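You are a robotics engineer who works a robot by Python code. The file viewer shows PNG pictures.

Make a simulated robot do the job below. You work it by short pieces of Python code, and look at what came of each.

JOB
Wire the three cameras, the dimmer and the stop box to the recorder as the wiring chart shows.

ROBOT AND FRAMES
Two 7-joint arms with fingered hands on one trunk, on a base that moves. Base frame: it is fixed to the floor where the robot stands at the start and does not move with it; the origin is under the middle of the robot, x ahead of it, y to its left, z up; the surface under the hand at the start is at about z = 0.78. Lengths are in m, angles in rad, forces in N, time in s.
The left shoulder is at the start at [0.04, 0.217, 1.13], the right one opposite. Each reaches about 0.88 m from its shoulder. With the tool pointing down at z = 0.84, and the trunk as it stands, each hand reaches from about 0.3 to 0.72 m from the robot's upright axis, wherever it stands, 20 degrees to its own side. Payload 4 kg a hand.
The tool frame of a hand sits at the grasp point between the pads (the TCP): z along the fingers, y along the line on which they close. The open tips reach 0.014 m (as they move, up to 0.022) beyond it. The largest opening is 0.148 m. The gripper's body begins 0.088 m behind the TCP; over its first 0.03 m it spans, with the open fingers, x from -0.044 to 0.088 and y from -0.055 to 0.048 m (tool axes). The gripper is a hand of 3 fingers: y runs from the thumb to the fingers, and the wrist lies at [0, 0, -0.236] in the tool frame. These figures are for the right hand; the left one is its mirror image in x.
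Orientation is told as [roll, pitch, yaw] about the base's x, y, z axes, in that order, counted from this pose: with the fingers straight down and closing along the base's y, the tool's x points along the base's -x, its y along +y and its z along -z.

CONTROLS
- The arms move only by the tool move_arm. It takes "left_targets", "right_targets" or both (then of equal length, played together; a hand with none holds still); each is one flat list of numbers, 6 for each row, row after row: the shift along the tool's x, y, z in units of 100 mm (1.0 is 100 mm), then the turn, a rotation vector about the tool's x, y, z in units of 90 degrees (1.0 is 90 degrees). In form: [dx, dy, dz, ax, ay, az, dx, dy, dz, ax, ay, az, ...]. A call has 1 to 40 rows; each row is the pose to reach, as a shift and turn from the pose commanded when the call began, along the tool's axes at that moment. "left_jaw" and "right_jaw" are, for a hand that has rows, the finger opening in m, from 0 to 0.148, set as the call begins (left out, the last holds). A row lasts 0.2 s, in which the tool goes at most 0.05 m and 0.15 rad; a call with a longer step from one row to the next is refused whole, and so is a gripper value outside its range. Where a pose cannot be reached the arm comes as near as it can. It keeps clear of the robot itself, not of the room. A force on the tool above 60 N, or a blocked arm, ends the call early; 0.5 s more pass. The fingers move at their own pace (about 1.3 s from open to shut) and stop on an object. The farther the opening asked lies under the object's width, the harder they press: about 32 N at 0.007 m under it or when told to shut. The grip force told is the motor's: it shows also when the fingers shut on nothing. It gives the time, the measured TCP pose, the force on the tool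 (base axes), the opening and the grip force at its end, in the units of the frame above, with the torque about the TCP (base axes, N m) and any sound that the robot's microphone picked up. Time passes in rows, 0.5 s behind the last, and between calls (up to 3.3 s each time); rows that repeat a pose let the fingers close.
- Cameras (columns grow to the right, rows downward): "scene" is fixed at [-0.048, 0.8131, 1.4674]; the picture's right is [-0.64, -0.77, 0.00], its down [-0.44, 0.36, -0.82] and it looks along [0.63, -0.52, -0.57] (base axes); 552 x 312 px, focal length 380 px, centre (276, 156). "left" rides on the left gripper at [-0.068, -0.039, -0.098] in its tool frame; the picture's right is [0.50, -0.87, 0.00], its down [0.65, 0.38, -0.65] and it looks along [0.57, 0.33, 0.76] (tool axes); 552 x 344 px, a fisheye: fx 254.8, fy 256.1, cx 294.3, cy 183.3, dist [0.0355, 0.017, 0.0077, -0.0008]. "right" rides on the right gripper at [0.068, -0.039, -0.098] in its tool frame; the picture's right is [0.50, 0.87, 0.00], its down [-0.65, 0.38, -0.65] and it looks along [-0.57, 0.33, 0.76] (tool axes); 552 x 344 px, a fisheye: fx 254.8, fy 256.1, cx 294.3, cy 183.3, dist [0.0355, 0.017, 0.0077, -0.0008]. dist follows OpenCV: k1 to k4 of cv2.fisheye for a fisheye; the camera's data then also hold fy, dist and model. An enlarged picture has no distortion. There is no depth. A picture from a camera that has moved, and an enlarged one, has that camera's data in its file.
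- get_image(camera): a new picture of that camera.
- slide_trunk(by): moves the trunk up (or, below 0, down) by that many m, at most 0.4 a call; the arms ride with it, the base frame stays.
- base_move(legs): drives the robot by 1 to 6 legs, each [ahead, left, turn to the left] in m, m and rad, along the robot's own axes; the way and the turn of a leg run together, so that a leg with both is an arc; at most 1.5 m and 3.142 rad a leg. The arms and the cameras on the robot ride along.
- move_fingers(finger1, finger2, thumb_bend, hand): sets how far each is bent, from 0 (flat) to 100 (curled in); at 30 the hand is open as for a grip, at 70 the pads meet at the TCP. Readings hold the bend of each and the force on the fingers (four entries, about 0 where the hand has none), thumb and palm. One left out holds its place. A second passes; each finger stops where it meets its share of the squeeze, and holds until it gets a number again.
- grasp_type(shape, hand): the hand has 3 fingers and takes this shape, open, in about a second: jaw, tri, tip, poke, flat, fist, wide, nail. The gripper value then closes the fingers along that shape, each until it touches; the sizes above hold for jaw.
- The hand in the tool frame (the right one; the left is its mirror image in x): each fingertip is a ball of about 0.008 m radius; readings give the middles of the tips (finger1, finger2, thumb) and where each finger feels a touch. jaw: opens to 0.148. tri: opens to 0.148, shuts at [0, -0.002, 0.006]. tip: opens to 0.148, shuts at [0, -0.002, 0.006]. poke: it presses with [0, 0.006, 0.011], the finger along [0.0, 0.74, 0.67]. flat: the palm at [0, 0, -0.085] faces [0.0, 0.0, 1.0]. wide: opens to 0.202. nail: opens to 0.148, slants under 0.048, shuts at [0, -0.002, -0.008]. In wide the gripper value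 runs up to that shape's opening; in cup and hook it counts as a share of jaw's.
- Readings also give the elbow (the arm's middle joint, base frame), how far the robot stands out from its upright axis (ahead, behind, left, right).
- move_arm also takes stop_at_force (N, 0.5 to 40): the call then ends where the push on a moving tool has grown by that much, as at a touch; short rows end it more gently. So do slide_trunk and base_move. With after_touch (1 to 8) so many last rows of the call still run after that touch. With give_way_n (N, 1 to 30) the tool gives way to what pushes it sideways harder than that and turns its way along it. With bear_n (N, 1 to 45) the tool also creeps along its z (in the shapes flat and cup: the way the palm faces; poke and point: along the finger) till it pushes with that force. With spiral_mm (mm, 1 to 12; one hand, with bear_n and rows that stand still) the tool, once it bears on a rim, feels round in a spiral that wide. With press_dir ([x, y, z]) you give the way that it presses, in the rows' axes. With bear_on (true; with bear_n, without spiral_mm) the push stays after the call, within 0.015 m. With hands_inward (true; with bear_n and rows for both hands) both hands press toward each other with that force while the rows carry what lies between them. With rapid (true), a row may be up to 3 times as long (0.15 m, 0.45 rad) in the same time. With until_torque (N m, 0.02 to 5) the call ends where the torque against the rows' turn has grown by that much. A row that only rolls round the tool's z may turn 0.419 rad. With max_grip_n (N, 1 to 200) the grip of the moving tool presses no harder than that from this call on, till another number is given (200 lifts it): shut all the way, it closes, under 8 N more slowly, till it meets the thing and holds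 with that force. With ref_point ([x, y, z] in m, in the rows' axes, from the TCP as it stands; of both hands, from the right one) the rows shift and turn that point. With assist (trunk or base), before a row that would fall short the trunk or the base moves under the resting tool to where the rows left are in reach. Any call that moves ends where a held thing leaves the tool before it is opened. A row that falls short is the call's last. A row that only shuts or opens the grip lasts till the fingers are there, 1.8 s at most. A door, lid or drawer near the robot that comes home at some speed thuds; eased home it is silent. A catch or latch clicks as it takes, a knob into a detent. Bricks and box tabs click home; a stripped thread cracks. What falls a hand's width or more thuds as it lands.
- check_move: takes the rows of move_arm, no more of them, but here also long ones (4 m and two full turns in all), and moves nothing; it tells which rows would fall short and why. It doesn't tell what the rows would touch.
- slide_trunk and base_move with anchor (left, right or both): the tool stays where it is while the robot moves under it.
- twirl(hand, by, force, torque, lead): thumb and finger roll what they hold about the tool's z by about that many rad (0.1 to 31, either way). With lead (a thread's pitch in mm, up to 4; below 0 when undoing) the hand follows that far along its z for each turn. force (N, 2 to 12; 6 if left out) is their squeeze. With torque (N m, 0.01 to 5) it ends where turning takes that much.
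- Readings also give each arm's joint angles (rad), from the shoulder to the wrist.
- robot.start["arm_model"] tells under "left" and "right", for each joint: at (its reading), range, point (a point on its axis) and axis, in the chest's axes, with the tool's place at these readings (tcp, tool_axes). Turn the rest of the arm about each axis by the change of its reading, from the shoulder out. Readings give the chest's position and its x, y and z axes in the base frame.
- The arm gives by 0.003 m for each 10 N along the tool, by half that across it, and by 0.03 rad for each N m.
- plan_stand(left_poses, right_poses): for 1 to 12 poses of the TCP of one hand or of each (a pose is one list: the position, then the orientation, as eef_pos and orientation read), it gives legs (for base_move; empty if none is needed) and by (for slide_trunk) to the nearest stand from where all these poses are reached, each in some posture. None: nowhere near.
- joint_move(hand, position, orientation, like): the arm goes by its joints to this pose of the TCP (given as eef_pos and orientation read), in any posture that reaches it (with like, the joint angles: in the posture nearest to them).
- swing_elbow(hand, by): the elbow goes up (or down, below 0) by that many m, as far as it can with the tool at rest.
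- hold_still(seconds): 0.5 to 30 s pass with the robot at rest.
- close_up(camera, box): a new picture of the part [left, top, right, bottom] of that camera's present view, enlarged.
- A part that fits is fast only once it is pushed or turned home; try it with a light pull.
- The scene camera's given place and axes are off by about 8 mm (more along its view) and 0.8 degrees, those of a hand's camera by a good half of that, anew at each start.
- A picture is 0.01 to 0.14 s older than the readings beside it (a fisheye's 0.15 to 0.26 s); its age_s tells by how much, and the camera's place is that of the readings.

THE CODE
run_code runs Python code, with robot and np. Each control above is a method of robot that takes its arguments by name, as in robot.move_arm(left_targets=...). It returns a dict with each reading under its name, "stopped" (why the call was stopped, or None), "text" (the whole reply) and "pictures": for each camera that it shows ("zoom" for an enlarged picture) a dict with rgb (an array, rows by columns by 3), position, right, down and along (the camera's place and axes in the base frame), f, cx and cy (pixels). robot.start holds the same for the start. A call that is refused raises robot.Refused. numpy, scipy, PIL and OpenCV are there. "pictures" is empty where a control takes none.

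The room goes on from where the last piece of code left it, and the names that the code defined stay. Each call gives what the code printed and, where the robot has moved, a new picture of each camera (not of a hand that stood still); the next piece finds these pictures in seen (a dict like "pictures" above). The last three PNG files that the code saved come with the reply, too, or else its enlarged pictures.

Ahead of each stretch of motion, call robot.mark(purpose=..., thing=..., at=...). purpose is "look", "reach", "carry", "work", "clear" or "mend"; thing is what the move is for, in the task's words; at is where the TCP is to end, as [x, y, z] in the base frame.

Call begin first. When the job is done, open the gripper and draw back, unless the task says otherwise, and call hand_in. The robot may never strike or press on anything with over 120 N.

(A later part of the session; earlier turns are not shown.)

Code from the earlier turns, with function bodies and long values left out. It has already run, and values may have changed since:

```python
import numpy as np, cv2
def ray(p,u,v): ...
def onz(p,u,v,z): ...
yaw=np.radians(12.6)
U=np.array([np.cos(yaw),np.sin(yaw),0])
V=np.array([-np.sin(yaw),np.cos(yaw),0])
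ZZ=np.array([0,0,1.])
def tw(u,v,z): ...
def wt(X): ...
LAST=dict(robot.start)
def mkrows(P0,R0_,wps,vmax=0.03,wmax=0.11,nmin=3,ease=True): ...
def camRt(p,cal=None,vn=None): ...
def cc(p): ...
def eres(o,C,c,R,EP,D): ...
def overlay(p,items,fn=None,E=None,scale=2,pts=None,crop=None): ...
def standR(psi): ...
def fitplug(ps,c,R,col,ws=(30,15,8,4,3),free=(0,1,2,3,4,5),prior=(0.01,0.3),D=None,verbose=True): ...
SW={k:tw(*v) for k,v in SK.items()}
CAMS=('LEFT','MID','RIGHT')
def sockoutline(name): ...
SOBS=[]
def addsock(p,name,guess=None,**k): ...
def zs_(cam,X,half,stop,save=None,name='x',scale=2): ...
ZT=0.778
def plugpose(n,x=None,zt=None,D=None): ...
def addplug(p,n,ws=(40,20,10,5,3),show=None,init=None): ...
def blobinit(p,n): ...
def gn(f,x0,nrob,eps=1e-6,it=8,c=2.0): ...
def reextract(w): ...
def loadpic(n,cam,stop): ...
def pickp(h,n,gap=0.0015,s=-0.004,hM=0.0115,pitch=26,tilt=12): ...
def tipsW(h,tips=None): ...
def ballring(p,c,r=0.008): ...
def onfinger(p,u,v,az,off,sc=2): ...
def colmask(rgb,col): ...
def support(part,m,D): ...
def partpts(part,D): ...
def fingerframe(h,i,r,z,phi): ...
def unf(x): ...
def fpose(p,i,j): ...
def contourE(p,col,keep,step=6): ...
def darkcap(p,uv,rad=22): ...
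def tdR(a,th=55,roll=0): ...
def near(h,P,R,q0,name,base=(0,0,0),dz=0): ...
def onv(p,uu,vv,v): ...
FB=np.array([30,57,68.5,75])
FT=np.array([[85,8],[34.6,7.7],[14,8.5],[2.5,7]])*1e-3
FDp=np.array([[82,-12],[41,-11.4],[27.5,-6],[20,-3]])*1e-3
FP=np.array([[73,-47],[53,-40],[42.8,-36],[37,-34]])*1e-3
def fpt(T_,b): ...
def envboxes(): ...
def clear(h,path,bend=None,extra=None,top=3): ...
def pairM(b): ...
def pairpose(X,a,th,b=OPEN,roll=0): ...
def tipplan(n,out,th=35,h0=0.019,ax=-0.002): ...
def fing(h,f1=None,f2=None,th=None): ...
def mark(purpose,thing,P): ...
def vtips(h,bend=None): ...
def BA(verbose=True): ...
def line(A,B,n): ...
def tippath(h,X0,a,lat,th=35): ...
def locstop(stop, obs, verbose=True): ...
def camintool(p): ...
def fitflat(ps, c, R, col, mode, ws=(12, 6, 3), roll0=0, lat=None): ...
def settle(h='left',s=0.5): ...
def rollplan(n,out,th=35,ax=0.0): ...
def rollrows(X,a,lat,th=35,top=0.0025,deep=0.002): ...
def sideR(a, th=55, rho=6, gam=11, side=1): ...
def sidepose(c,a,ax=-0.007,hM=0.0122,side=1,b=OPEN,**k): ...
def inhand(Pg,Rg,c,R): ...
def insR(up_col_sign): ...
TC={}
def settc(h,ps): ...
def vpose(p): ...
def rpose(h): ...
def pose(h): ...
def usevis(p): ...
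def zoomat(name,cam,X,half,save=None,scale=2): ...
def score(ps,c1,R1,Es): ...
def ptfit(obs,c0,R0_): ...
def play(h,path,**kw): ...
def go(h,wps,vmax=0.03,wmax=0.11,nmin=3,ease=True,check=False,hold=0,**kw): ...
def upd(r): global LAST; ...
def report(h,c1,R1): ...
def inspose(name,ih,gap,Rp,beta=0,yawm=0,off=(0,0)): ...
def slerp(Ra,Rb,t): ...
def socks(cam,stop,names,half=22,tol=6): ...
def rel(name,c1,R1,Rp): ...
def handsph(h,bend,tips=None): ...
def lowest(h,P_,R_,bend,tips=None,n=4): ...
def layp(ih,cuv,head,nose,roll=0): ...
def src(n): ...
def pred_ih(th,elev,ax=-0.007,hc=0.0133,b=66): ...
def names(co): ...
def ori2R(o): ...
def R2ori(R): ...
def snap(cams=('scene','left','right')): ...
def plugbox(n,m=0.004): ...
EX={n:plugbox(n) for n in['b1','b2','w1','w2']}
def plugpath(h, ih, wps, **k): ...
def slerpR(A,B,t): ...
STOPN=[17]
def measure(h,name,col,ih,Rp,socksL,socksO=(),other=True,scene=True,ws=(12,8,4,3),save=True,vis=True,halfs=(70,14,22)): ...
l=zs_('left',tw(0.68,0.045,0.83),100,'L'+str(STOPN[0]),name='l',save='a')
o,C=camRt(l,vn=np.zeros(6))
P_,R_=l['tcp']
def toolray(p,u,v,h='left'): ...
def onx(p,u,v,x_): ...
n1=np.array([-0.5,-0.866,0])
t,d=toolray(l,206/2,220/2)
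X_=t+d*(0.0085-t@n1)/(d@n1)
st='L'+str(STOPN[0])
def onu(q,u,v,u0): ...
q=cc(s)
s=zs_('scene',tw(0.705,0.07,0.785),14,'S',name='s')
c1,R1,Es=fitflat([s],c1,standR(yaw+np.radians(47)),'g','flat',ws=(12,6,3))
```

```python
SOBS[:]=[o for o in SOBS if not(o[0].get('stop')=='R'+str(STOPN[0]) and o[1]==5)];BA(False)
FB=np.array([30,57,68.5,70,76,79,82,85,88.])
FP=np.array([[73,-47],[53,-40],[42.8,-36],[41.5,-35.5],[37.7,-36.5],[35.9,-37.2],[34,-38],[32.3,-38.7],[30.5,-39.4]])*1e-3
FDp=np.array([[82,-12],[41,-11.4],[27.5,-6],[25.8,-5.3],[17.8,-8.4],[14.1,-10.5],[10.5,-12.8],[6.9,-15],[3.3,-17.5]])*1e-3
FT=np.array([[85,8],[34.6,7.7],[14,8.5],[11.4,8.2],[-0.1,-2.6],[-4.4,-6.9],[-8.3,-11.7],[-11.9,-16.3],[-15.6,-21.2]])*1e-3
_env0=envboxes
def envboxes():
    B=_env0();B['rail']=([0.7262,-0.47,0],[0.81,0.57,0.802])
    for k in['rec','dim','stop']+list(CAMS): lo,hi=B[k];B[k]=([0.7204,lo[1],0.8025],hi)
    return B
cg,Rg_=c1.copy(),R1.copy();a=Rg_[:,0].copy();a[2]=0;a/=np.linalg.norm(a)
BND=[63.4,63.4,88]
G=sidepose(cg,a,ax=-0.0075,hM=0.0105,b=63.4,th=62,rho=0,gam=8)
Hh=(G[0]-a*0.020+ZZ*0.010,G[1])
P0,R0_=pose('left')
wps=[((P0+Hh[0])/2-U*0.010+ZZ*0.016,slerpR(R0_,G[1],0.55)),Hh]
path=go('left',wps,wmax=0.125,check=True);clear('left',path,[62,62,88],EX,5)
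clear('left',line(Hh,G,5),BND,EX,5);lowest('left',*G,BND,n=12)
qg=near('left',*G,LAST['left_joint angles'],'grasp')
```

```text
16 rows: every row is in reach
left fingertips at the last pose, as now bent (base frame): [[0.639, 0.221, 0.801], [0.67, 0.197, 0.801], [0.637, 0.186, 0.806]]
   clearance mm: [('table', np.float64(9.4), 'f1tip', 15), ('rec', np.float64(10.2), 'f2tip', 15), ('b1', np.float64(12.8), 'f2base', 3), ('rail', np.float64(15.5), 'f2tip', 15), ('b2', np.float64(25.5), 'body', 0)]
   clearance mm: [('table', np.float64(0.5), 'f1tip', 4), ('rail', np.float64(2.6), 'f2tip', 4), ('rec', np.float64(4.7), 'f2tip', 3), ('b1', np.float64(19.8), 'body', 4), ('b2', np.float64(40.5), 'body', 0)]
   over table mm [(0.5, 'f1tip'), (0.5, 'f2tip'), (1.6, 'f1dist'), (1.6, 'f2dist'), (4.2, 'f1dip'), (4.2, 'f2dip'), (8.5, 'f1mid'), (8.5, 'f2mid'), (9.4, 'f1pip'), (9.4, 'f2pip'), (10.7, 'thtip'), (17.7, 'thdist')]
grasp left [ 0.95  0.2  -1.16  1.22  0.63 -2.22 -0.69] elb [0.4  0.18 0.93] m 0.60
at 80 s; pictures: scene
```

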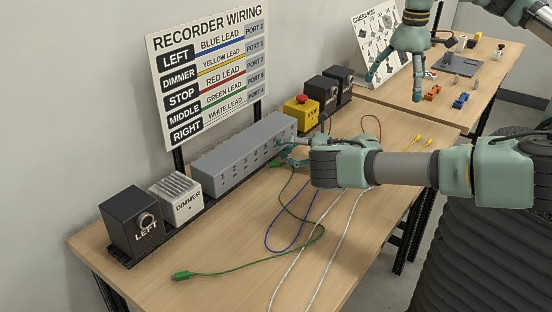

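```python
mark('mend','green lead plug for port 6',G[0])
play('left',path)
fing('left',63.4,63.4)
def look(h,X,socksL,halfs=(70,16)):
    STOPN[0]+=1;st=h[0].upper()+str(STOPN[0]);snap(('scene',h));socks(h,st,socksL);BA(False)
    l=zs_(h,X,halfs[0],st,name='l');s=zs_('scene',X,halfs[1],'S',name='s')
    print('POSE',wt(pose(h)[0]),'read',wt(rpose(h)[0]),'vis',wt(vpose(l)[0]));return l,s
l,s=look('left',cg,[3,4,5,6])
c1,R1,Es=fitflat([l,s],cg,Rg_,'g','flat',ws=(12,6,3));overlay(l,[(c1,R1,'g')],'a',Es[0]);overlay(s,[(c1,R1,'g')],'b',Es[1])
```

```text
t 83.5 stopped None | uvz [0.685  0.0493 0.8139] F(uvz) [-0.2 -0.4  0.2] T [-0.02  0.01 -0.01] w 0.0167 gf 0.1
   q [0.895, 0.155, -1.042, 1.288, 0.578, -2.34, -0.703] elb [0.381 0.162 0.911] bend [62.0, 62.0, 90.0] ff [0.1, 0.0, 0.0, 0.0, 0.1, 0.0] tips [[-0.02, 0.0113, 0.0057], [0.0201, 0.0111, 0.0072], [-0.0001, 0.0189, -0.0182]]
   > left joints allow a turn about the tool's z of: [2.793, -4.014]
   err mm(uvz) [-2.1 -0.  -0.5] deg [ 0.52 -0.42 -0.33] rows 16
t 84.3 stopped None | uvz [0.6849 0.0492 0.8138] F(uvz) [ 0.6 -0.2 -0.4] T [ 0.01 -0.02  0.02] w 0.0159 gf 0.1
   q [0.895, 0.154, -1.042, 1.288, 0.578, -2.342, -0.703] elb [0.381 0.162 0.911] bend [63.0, 63.0, 90.0] ff [0.0, 0.0, 0.1, 0.1, 0.0, 0.0] tips [[-0.0182, 0.0116, 0.0055], [0.0182, 0.0104, 0.0063], [-0.0001, 0.0189, -0.0182]]
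  s 4 [-18.9 -16.5]  s 5 [-18.5 -12.7]  s 6 [-18.1 -10. ]
POSE [0.686  0.0506 0.8133] read [0.6848 0.0496 0.8138] vis [0.6864 0.0498 0.8128]
  flat fit uvz [0.7056 0.0722 0.7852] yaw 47.1 roll 0.3 dz 0.4 n [106, 146] med 0.40
at 84 s; pictures: scene, left, a.png, b.png
```

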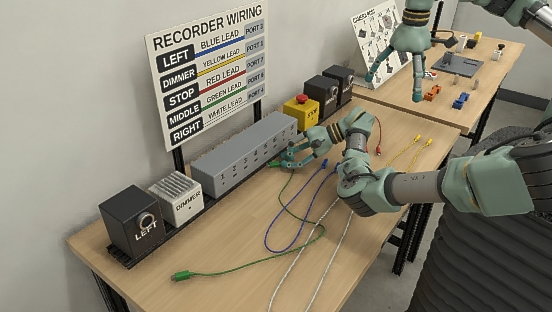

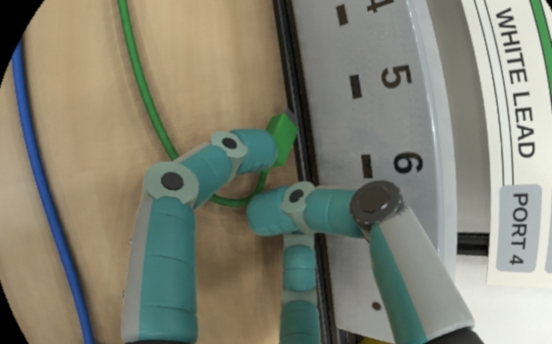

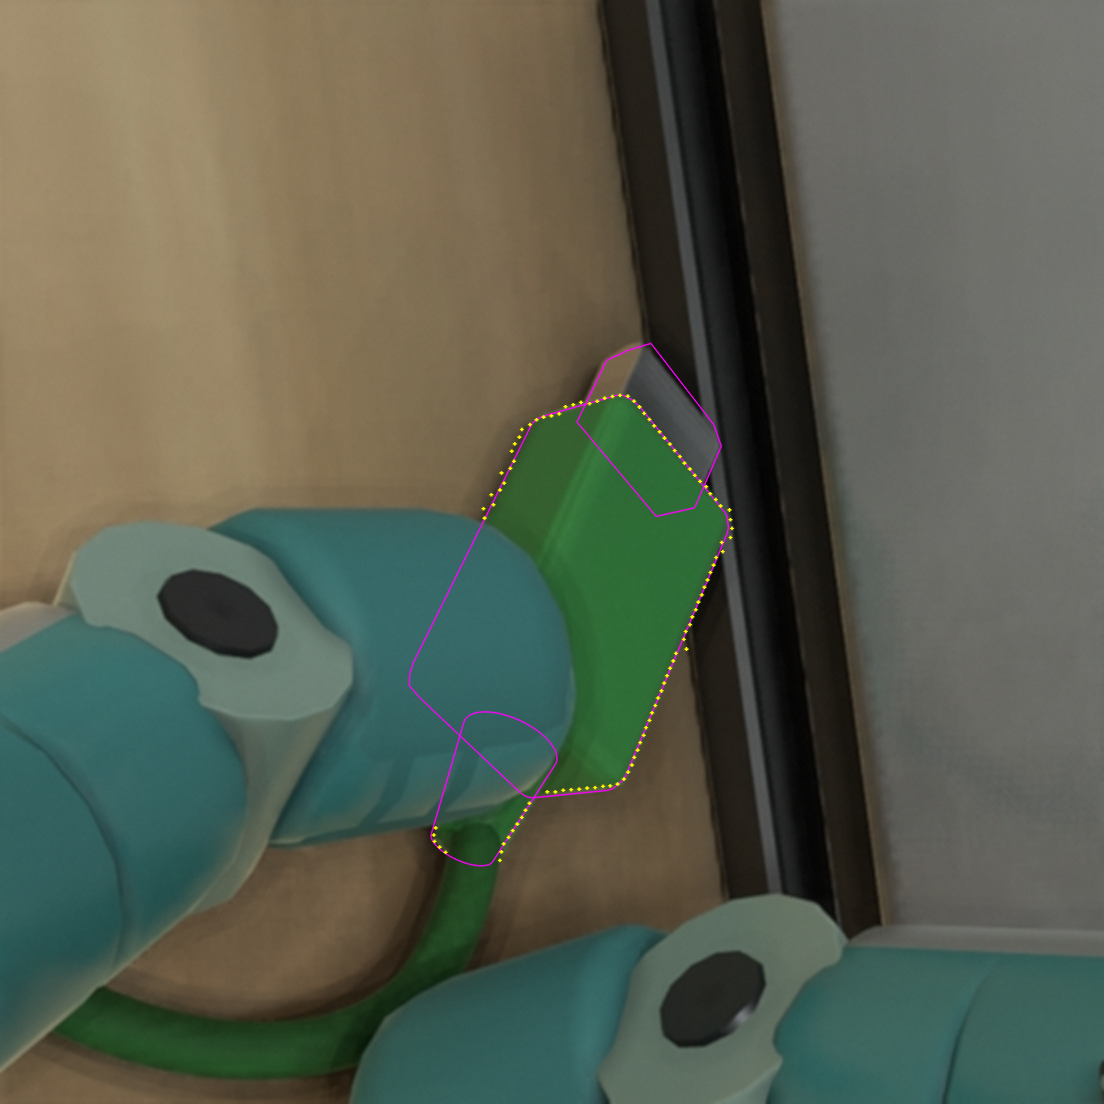

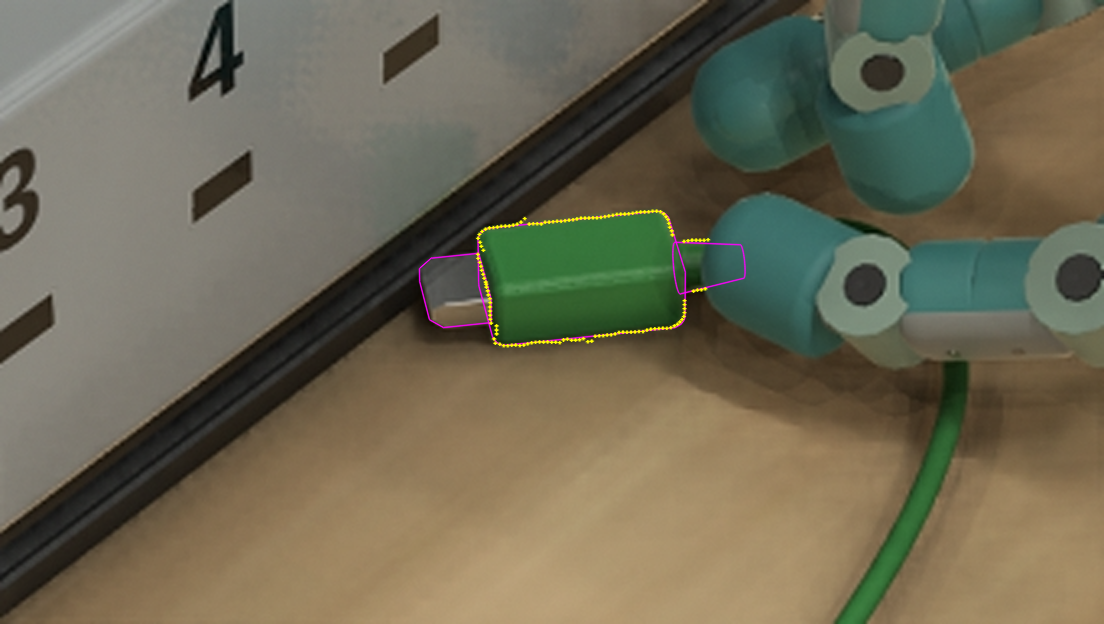

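```python
usevis(l)
cg,Rg_=c1.copy(),R1.copy();a=Rg_[:,0].copy();a[2]=0;a/=np.linalg.norm(a)
G=sidepose(cg,a,ax=-0.0075,hM=0.0106,b=63.4,th=62,rho=0,gam=8)
wps=[(G[0]-a*0.007+ZZ*0.003,G[1]),G]
path=mkrows(*pose('left'),wps,vmax=0.005);clear('left',path,BND,EX,3)
mark('reach','green lead plug for port 6',G[0])
r=play('left',path,stop_at_force=2.5);print(LAST['left_touch'])
if r['stopped'] is None and max(LAST['left_finger forces'])<0.8:
    fing('left',68.5,68.5);print(LAST['left_touch'])
```

```text
visual-read tcp mm [ 1.6  0.3 -1. ] [ 0.2   0.19 -0.14]
   clearance mm: [('table', np.float64(0.6), 'f1tip', 5), ('rail', np.float64(3.0), 'f2tip', 5), ('rec', np.float64(5.0), 'f2tip', 5)]
t 87.1 stopped None | uvz [0.6994 0.0669 0.8055] F(uvz) [-0.5 -0.9  0.2] T [-0.03 -0.    0.03] w 0.0153 gf 0.4
   q [0.913, 0.19, -1.07, 1.251, 0.574, -2.251, -0.731] elb [0.387 0.175 0.918] bend [63.0, 63.0, 89.0] ff [0.9, 0.1, 0.0, 0.0, 0.0, 0.0] tips [[-0.0182, 0.0116, 0.0055], [0.0182, 0.0104, 0.0063], [-0.0001, 0.0189, -0.0182]]
   > left joints allow a turn about the tool's z of: [2.618, -4.363]
   err mm(uvz) [1.8 1.6 1.1] deg [-0.09 -0.    0.08] rows 6
[[-0.012, 0.0096, 0.0093], None, None]
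at 87 s; pictures: scene, left
```

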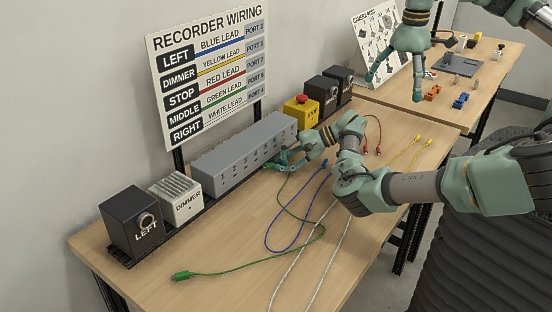

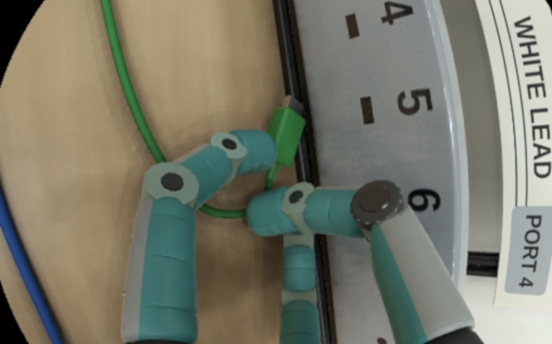

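```python
l,s=look('left',cg,[3,4,5,6])
usevis(l)
c2,R2,Es=fitplug([l,s],cg,Rg_,'g',ws=(20,12,8,4,3));overlay(l,[(c2,R2,'g')],'a',Es[0]);overlay(s,[(c2,R2,'g')],'b',Es[1])
print(wt(c2),np.degrees(np.arctan2(R2[1,0],R2[0,0])-yaw),R2.round(3));ih=report('left',c2,R2)
```

```text
s 4 [  7.2 -27.6]  s 5 [  6.7 -20.6]  s 6 None
POSE [0.6991 0.0657 0.8034] read [0.6994 0.067  0.8055] vis [0.6993 0.0657 0.8034]
  visual-read tcp mm [-0.1 -1.3 -2.1] [0.02 0.26 0.05]
  fit n [27, 29] med px 0.51 sd(mm,deg) [0.18 0.24 0.18 1.72 0.58 0.83]
[0.7023 0.0775 0.7868] 46.59832065334443 [[ 0.498  0.86  -0.106]
 [ 0.866 -0.499  0.022]
 [-0.034 -0.103 -0.994]]
in hand mm [-7.3 10.  16.5] axis [-0.133 -0.439  0.889] thick [-0.094  0.898  0.43 ]
touch in plug [array([-5.6, -5.8, -3. ]), None, None]
at 87 s; pictures: a.png, b.png
```

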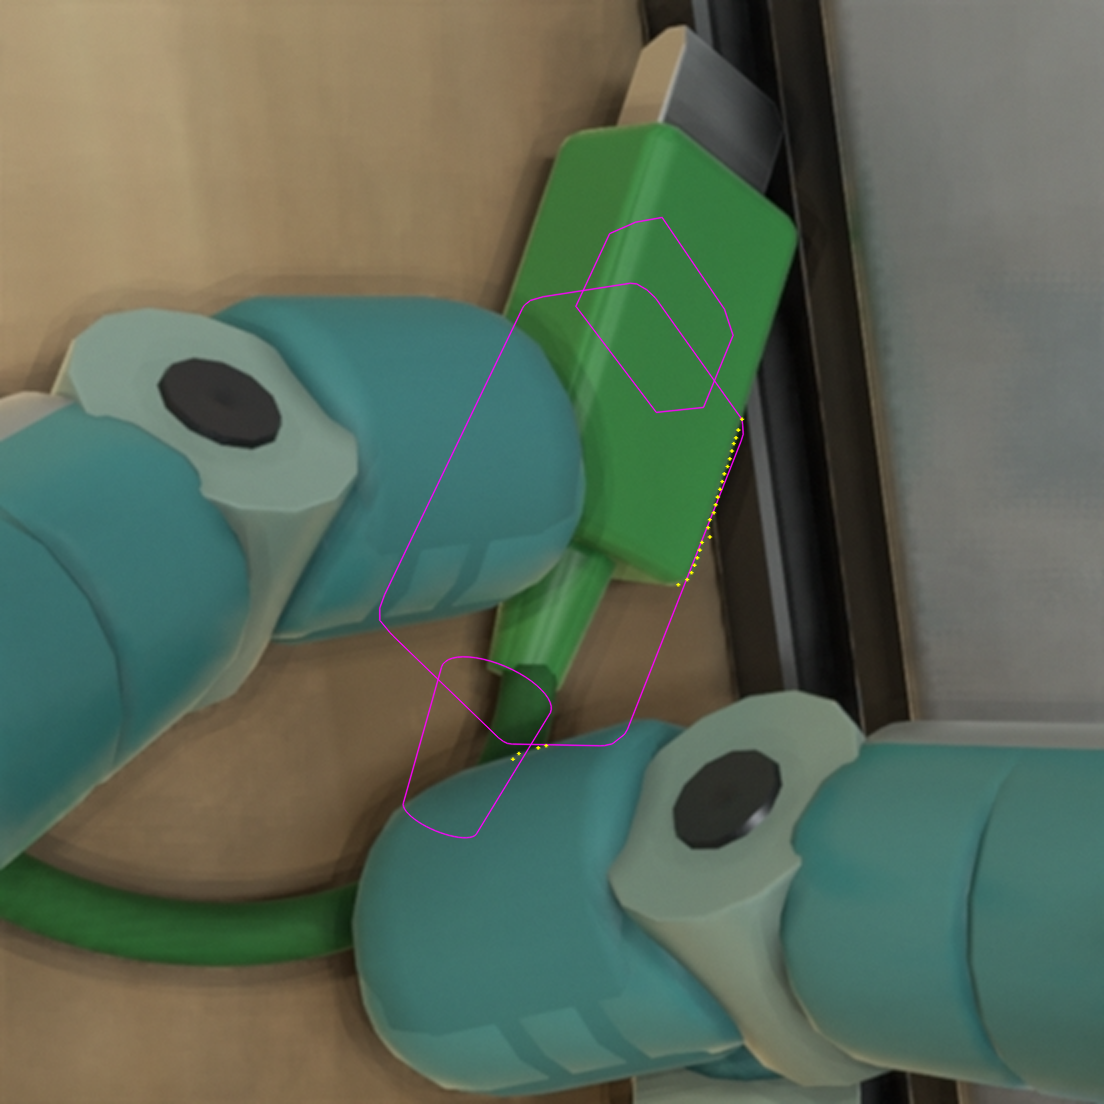

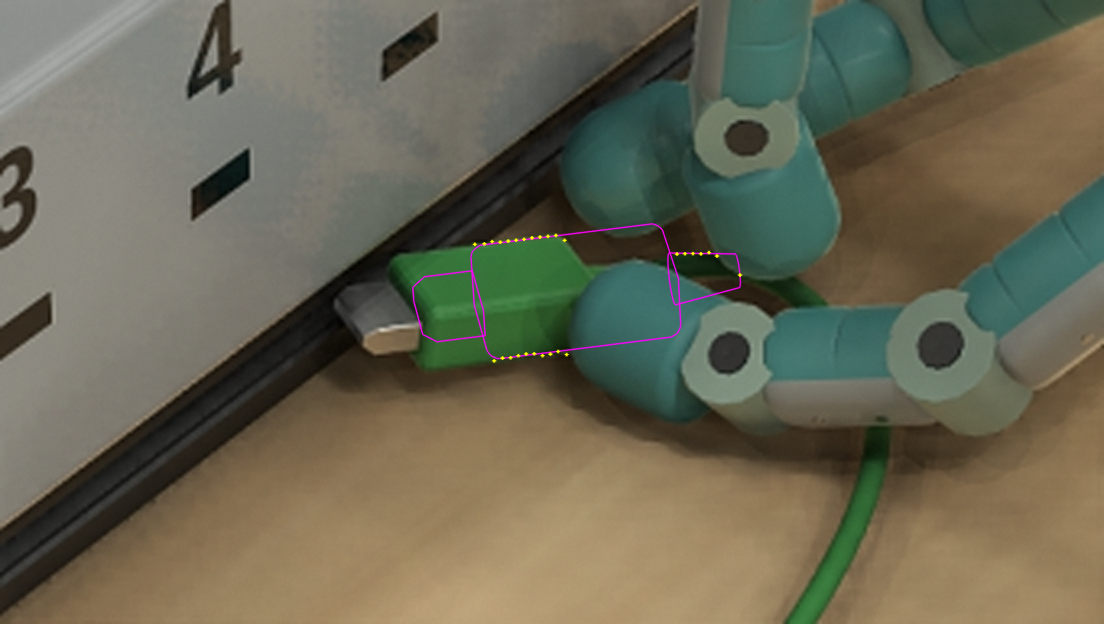

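```python
c2,R2,Es=fitplug([l,s],cg+a*0.008+V*0.008,Rg_,'g',ws=(40,25,12,8,4,3));overlay(l,[(c2,R2,'g')],'a',Es[0],pts=[ballring(l,t_,0.010) for t_ in vtips('left',BND)] if False else None);overlay(s,[(c2,R2,'g')],'b',Es[1])
print(wt(c2),np.degrees(np.arctan2(R2[1,0],R2[0,0])-yaw),R2.round(3));ih=report('left',c2,R2)
print([ (R2.T@(t_-c2)*1000).round(1) for t_ in vtips('left',BND)])
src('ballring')
```

```text
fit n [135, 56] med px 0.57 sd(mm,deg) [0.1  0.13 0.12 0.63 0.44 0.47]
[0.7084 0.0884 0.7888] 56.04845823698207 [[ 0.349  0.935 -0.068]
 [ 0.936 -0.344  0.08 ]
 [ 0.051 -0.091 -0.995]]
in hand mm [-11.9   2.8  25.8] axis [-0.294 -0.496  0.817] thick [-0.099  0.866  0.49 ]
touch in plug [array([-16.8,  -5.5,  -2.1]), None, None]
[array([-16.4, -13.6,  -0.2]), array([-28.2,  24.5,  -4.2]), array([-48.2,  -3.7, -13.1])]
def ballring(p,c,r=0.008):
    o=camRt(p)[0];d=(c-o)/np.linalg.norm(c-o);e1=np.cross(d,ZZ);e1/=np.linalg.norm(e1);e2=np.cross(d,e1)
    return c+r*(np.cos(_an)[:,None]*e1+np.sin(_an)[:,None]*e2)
at 87 s; pictures: a.png, b.png
```

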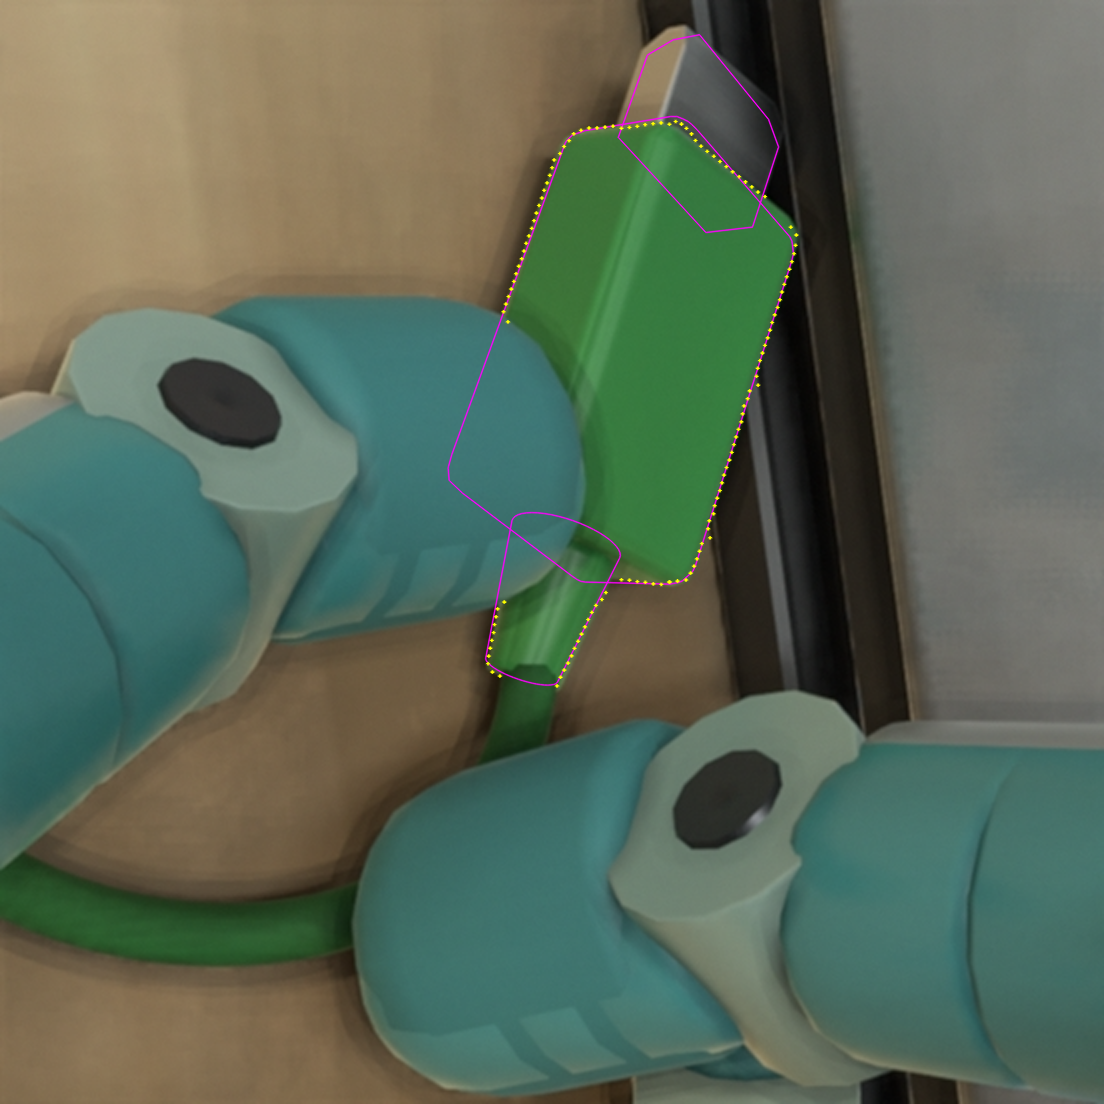

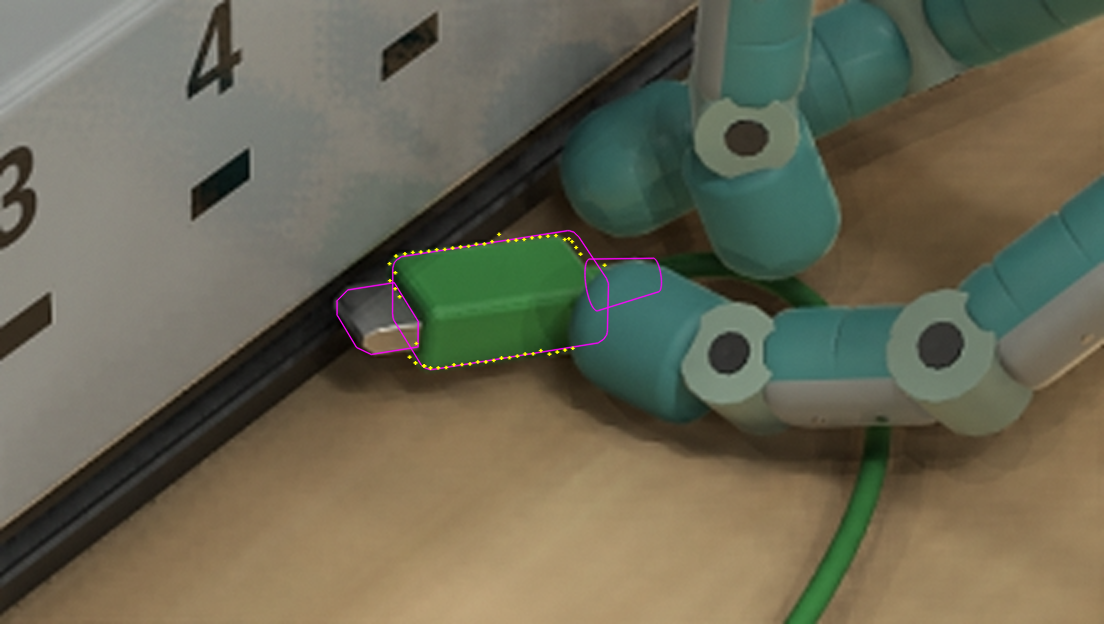

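```python
c1,R1,Es=fitflat([l,s],c2,R2,'g','flat',ws=(25,12,6,3))
tv=vtips('left',BND)
P_,R_=pose('left');tch=R_@np.array(LAST['left_touch'][0])+P_
overlay(l,[(c1,R1,'g')],'a',Es[0],pts=[ballring(l,t_,0.010) for t_ in tv]+[tch]);overlay(s,[(c1,R1,'g')],'b',Es[1],pts=[ballring(s,t_,0.010) for t_ in tv]+[tch])
report('left',c1,R1)
print([ (R1.T@(t_-c1)*1000).round(1) for t_ in tv])
```

```text
flat fit uvz [0.709  0.0884 0.7882] yaw 54.1 roll 1.0 dz 3.3 n [130, 109] med 1.14
in hand mm [-11.6   3.1  26.5] axis [-0.261 -0.456  0.85 ] thick [-0.013  0.883  0.47 ]
touch in plug [array([-17.4,  -5.2,  -2.3]), None, None]
[array([-17.2, -13.5,  -1. ]), array([-27.7,  25.2,  -1.6]), array([-49.2,  -1.5, -11.5])]
at 87 s; pictures: a.png, b.png
```

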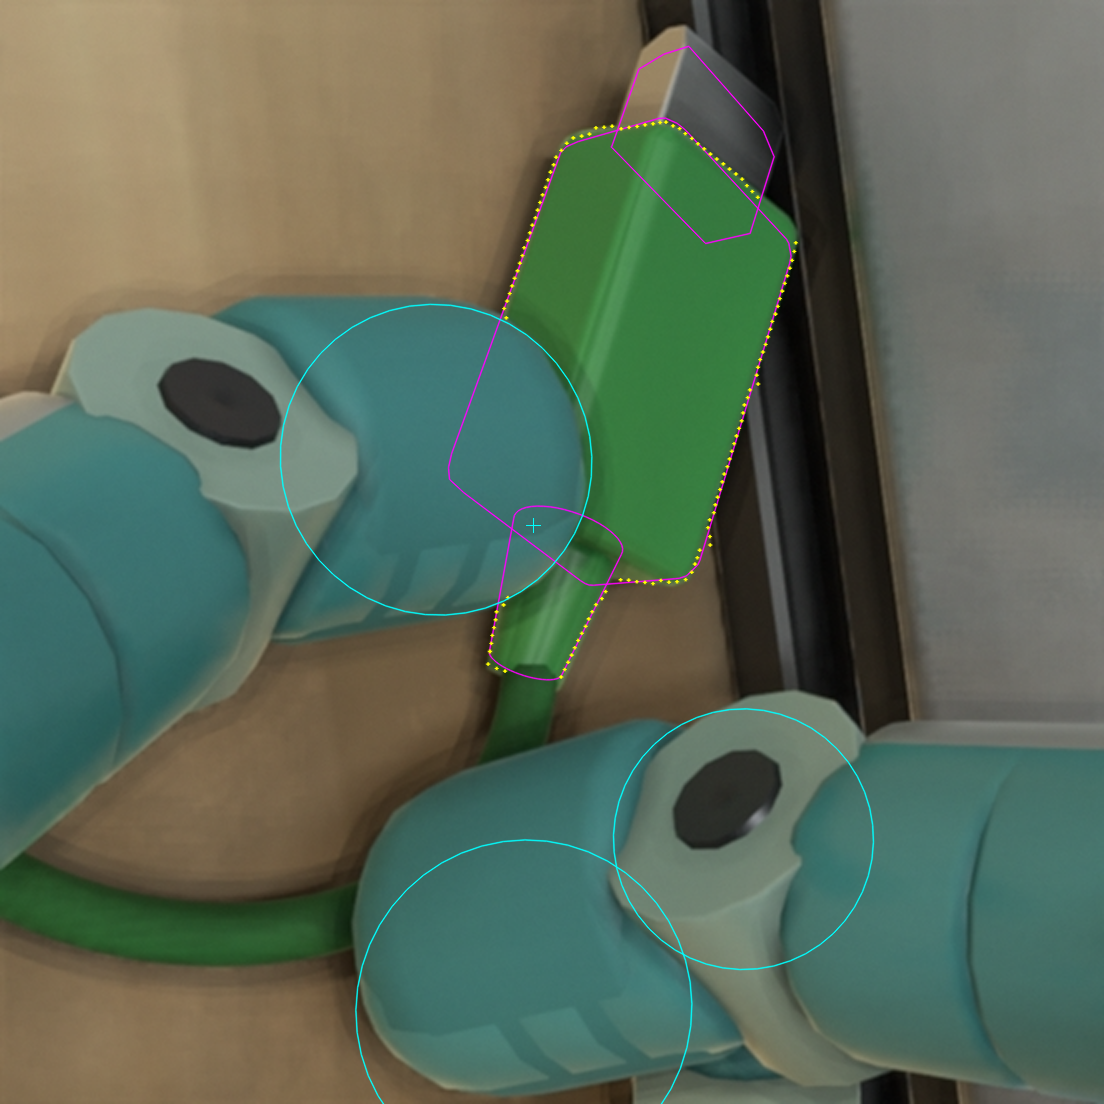

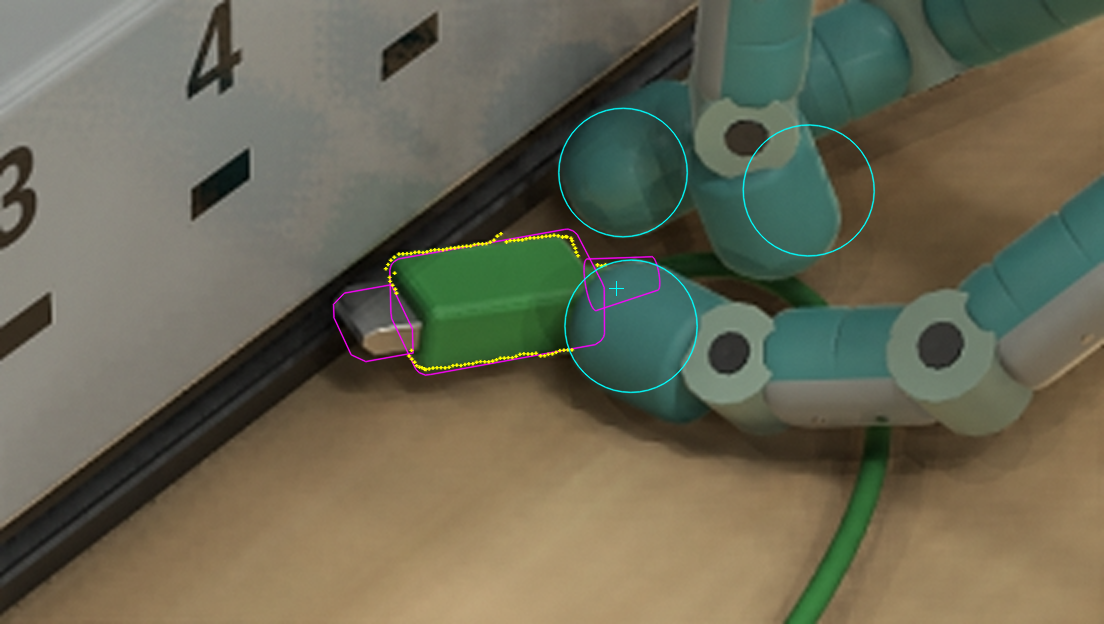

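```python
q=cc(l)
for uv,hh in[((510,740),0.006),((350,922),0.003),((250,935),0.002),((120,922),0.002),((0,880),0.002)]: print(wt(onz(q,uv[0]/2,uv[1]/2,ZT+hh)))
q=cc(s)
for uv,hh in[((700,264),0.005),((815,298),0.002),((878,430),0.002),((865,510),0.002),((805,615),0.002)]: print('s',wt(onz(q,uv[0]/2,uv[1]/2,ZT+hh)))
print([wt(t_) for t_ in tv])
sb=zs_('scene',tw(0.62,0.1,ZT),50,'S',name='sb',save='b')
```

```text
[0.695  0.0625 0.7848]
[0.6811 0.053  0.7818]
[0.6739 0.0541 0.7808]
[0.665  0.0574 0.7808]
[0.658  0.0618 0.7808]
s [0.6935 0.0572 0.7838]
s [0.6766 0.0502 0.7808]
s [0.6495 0.0714 0.7808]
s [0.6398 0.0883 0.7808]
s [0.6324 0.1136 0.7808]
[array([0.688 , 0.0824, 0.7895]), array([0.7132, 0.0512, 0.7893]), array([0.679 , 0.0493, 0.7998])]
at 87 s; pictures: b.png
```

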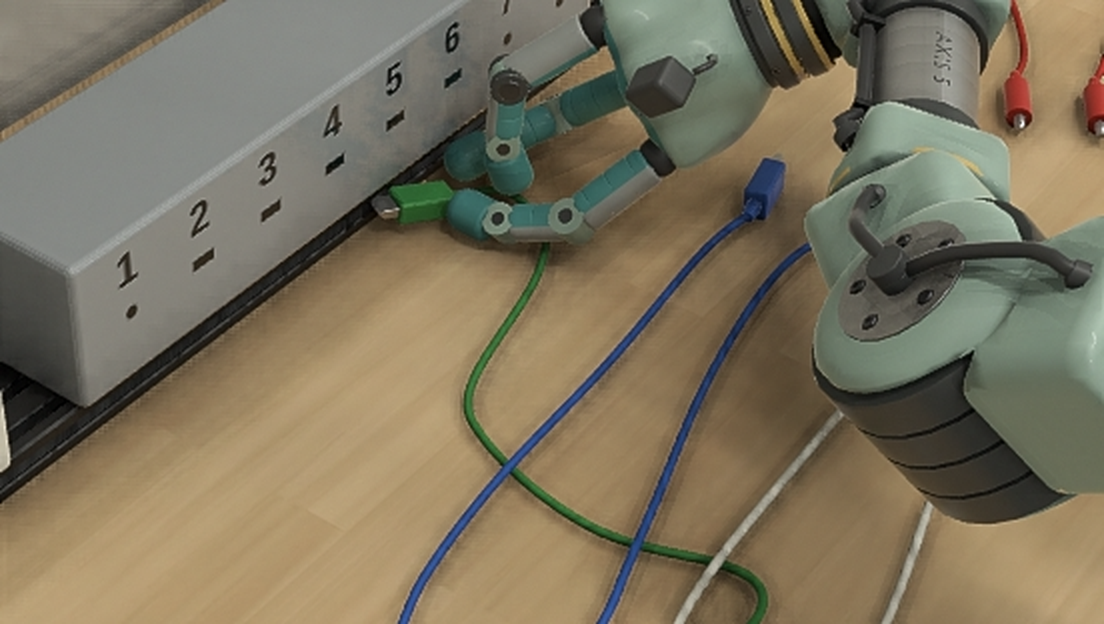

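```python
P0,R0_=pose('left');t1=tv[0];offs=P0-t1
def at1(u,v,h,R=None):
    R=R0_ if R is None else R
    return tw(u,v,ZT+0.010+h)+R@(R0_.T@offs),R
pts=[at1(0.683,0.081,0.004),at1(0.677,0.070,0.009),at1(0.675,0.057,0.008),at1(0.674,0.0538,0.0035),at1(0.673,0.0533,0.0018)]
pts+=[at1(0.673-0.033*t,0.0533-0.010*t,0.0018) for t in(0.1,0.28,0.5,0.72,0.9,1.0)]+[at1(0.640,0.0433,0.006),at1(0.640,0.0445,0.014),at1(0.640,0.046,0.017)]
clear('left',pts,BND,EX,5)
mark('mend','green lead, drawn away from the rail',pts[-1][0])
r=play('left',pts)
fing('left',62,62)
l,s=look('left',tw(0.675,0.075,ZT+0.006),[3,4,5,6],halfs=(80,22))
overlay(l,[],'a');overlay(s,[],'b');
```

```text
clearance mm: [('table', np.float64(1.7), 'f2tip', 4), ('rec', np.float64(5.7), 'f2tip', 0), ('rail', np.float64(8.0), 'f2tip', 0), ('b1', np.float64(10.6), 'f1prox', 10), ('b2', np.float64(19.1), 'body', 10)]
t 90.3 stopped None | uvz [0.6504 0.0294 0.819 ] F(uvz) [ 1.  -1.  -0.2] T [0.02 0.04 0.02] w 0.0162 gf 0.2
   q [0.817, 0.098, -0.967, 1.395, 0.586, -2.522, -0.651] elb [0.362 0.148 0.89 ] bend [63.0, 63.0, 88.0] ff [0.0, 0.0, 0.1, 0.0, 0.0, 0.1] tips [[-0.0182, 0.0116, 0.0055], [0.0182, 0.0104, 0.0063], [-0.0001, 0.0189, -0.0182]]
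   > left joints allow a turn about the tool's z of: [2.967, -3.142]
   err mm(uvz) [-1.  -1.3 -2.8] deg [0.   0.1  0.05] rows 14
t 91.2 stopped None | uvz [0.6502 0.0295 0.8195] F(uvz) [ 0.5  0.7 -1. ] T [-0.02  0.    0.  ] w 0.0172 gf 0.0
   q [0.817, 0.096, -0.965, 1.396, 0.586, -2.524, -0.651] elb [0.362 0.146 0.892] bend [62.0, 62.0, 90.0] ff [0.0, 0.1, 0.0, 0.0, 0.0, 0.1] tips [[-0.0197, 0.0121, 0.0062], [0.019, 0.0113, 0.0063], [-0.0001, 0.0189, -0.0182]]
  s 4 [ -3.5 -14.8]  s 5 [ -3.3 -10.4]  s 6 [-3.2 -7. ]
POSE [0.6502 0.0295 0.8195] read [0.6502 0.0295 0.8195] vis [0.6499 0.0292 0.8188]
at 91 s; pictures: scene, left, a.png, b.png
```

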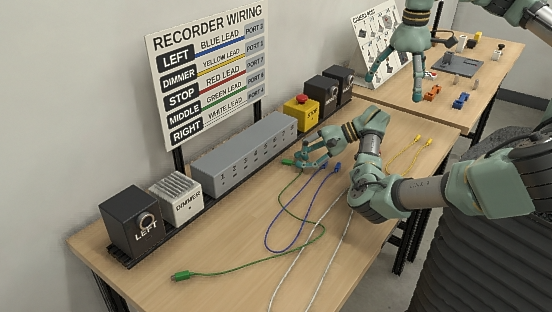

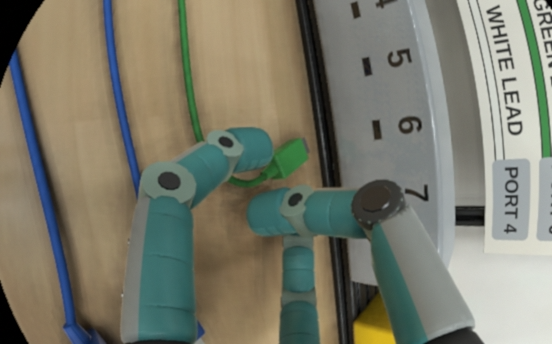

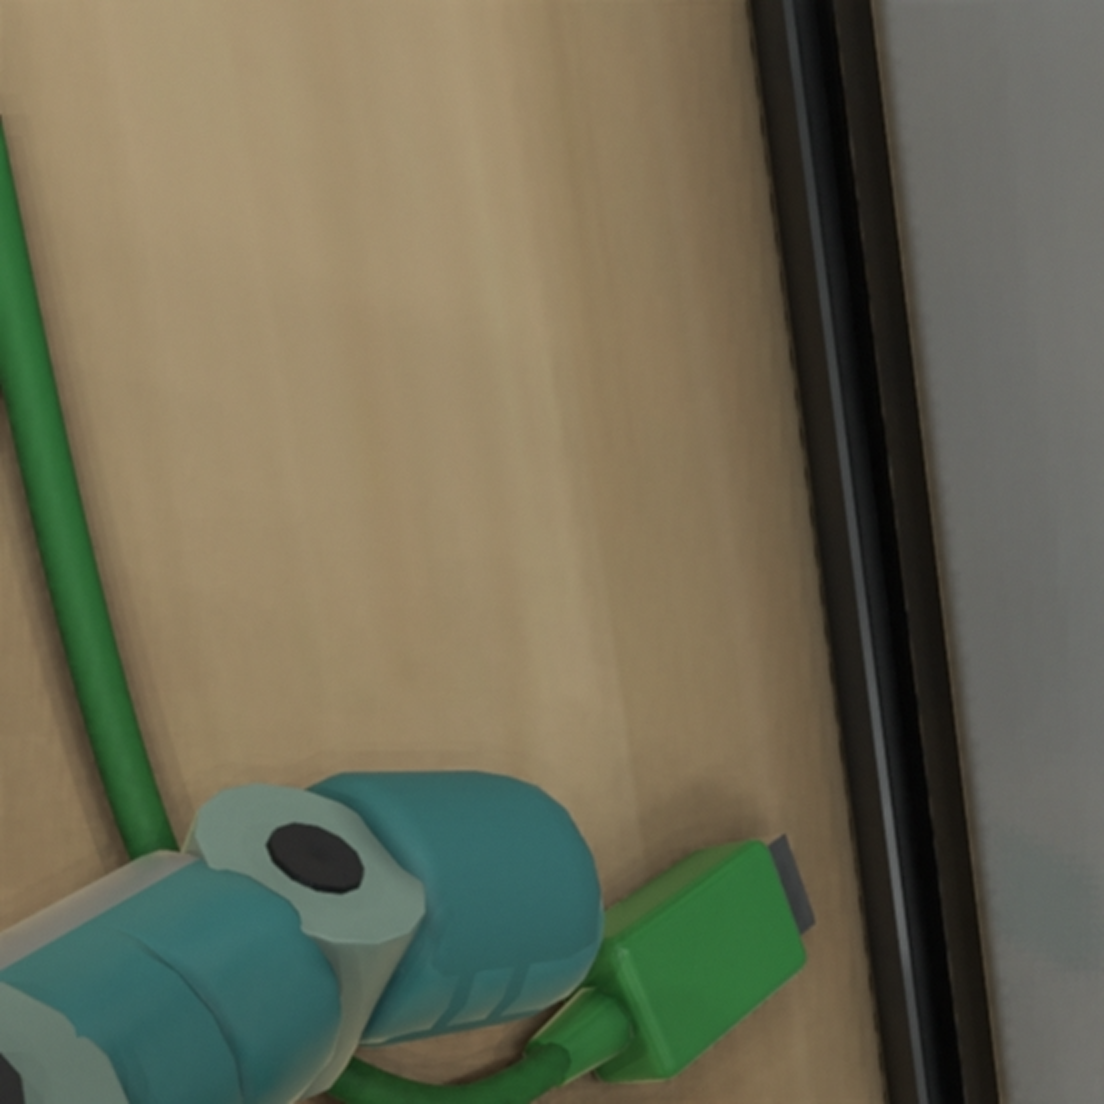

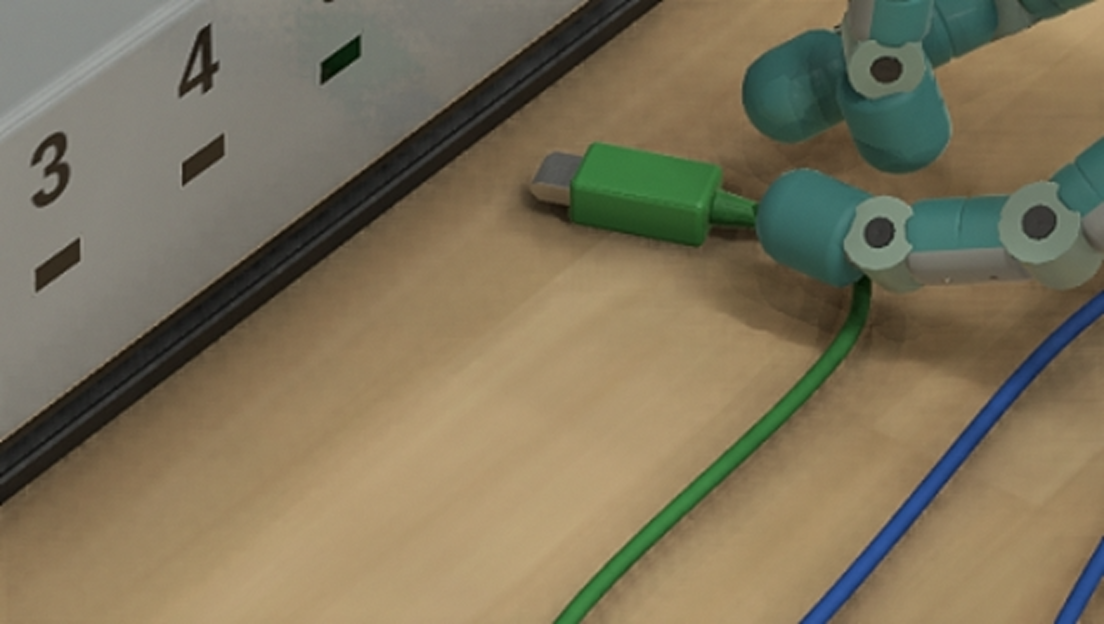

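```python
c0=onz(cc(s),645/2,192/2,ZT+0.006);print(wt(c0))
st='L'+str(STOPN[0]);l=zs_('left',c0,50,st,name='l');s=zs_('scene',c0,13,'S',name='s')
c1,R1,Es=fitflat([l,s],c0,standR(yaw+np.radians(22)),'g','flat',ws=(25,12,6,3));overlay(l,[(c1,R1,'g')],'a',Es[0]);overlay(s,[(c1,R1,'g')],'b',Es[1])
for p in(l,s): fitflat([p],c1,R1,'g','flat',ws=(6,3))
```

```text
[0.6824 0.0389 0.7847]
  flat fit uvz [0.6818 0.0398 0.7849] yaw 19.7 roll -0.3 dz 0.1 n [161, 210] med 0.57
  flat fit uvz [0.6825 0.0397 0.7843] yaw 19.4 roll -0.1 dz -0.4 n [161] med 0.50
  flat fit uvz [0.682  0.0394 0.7846] yaw 19.8 roll 0.4 dz -0.2 n [210] med 0.49
at 91 s; pictures: a.png, b.png
```

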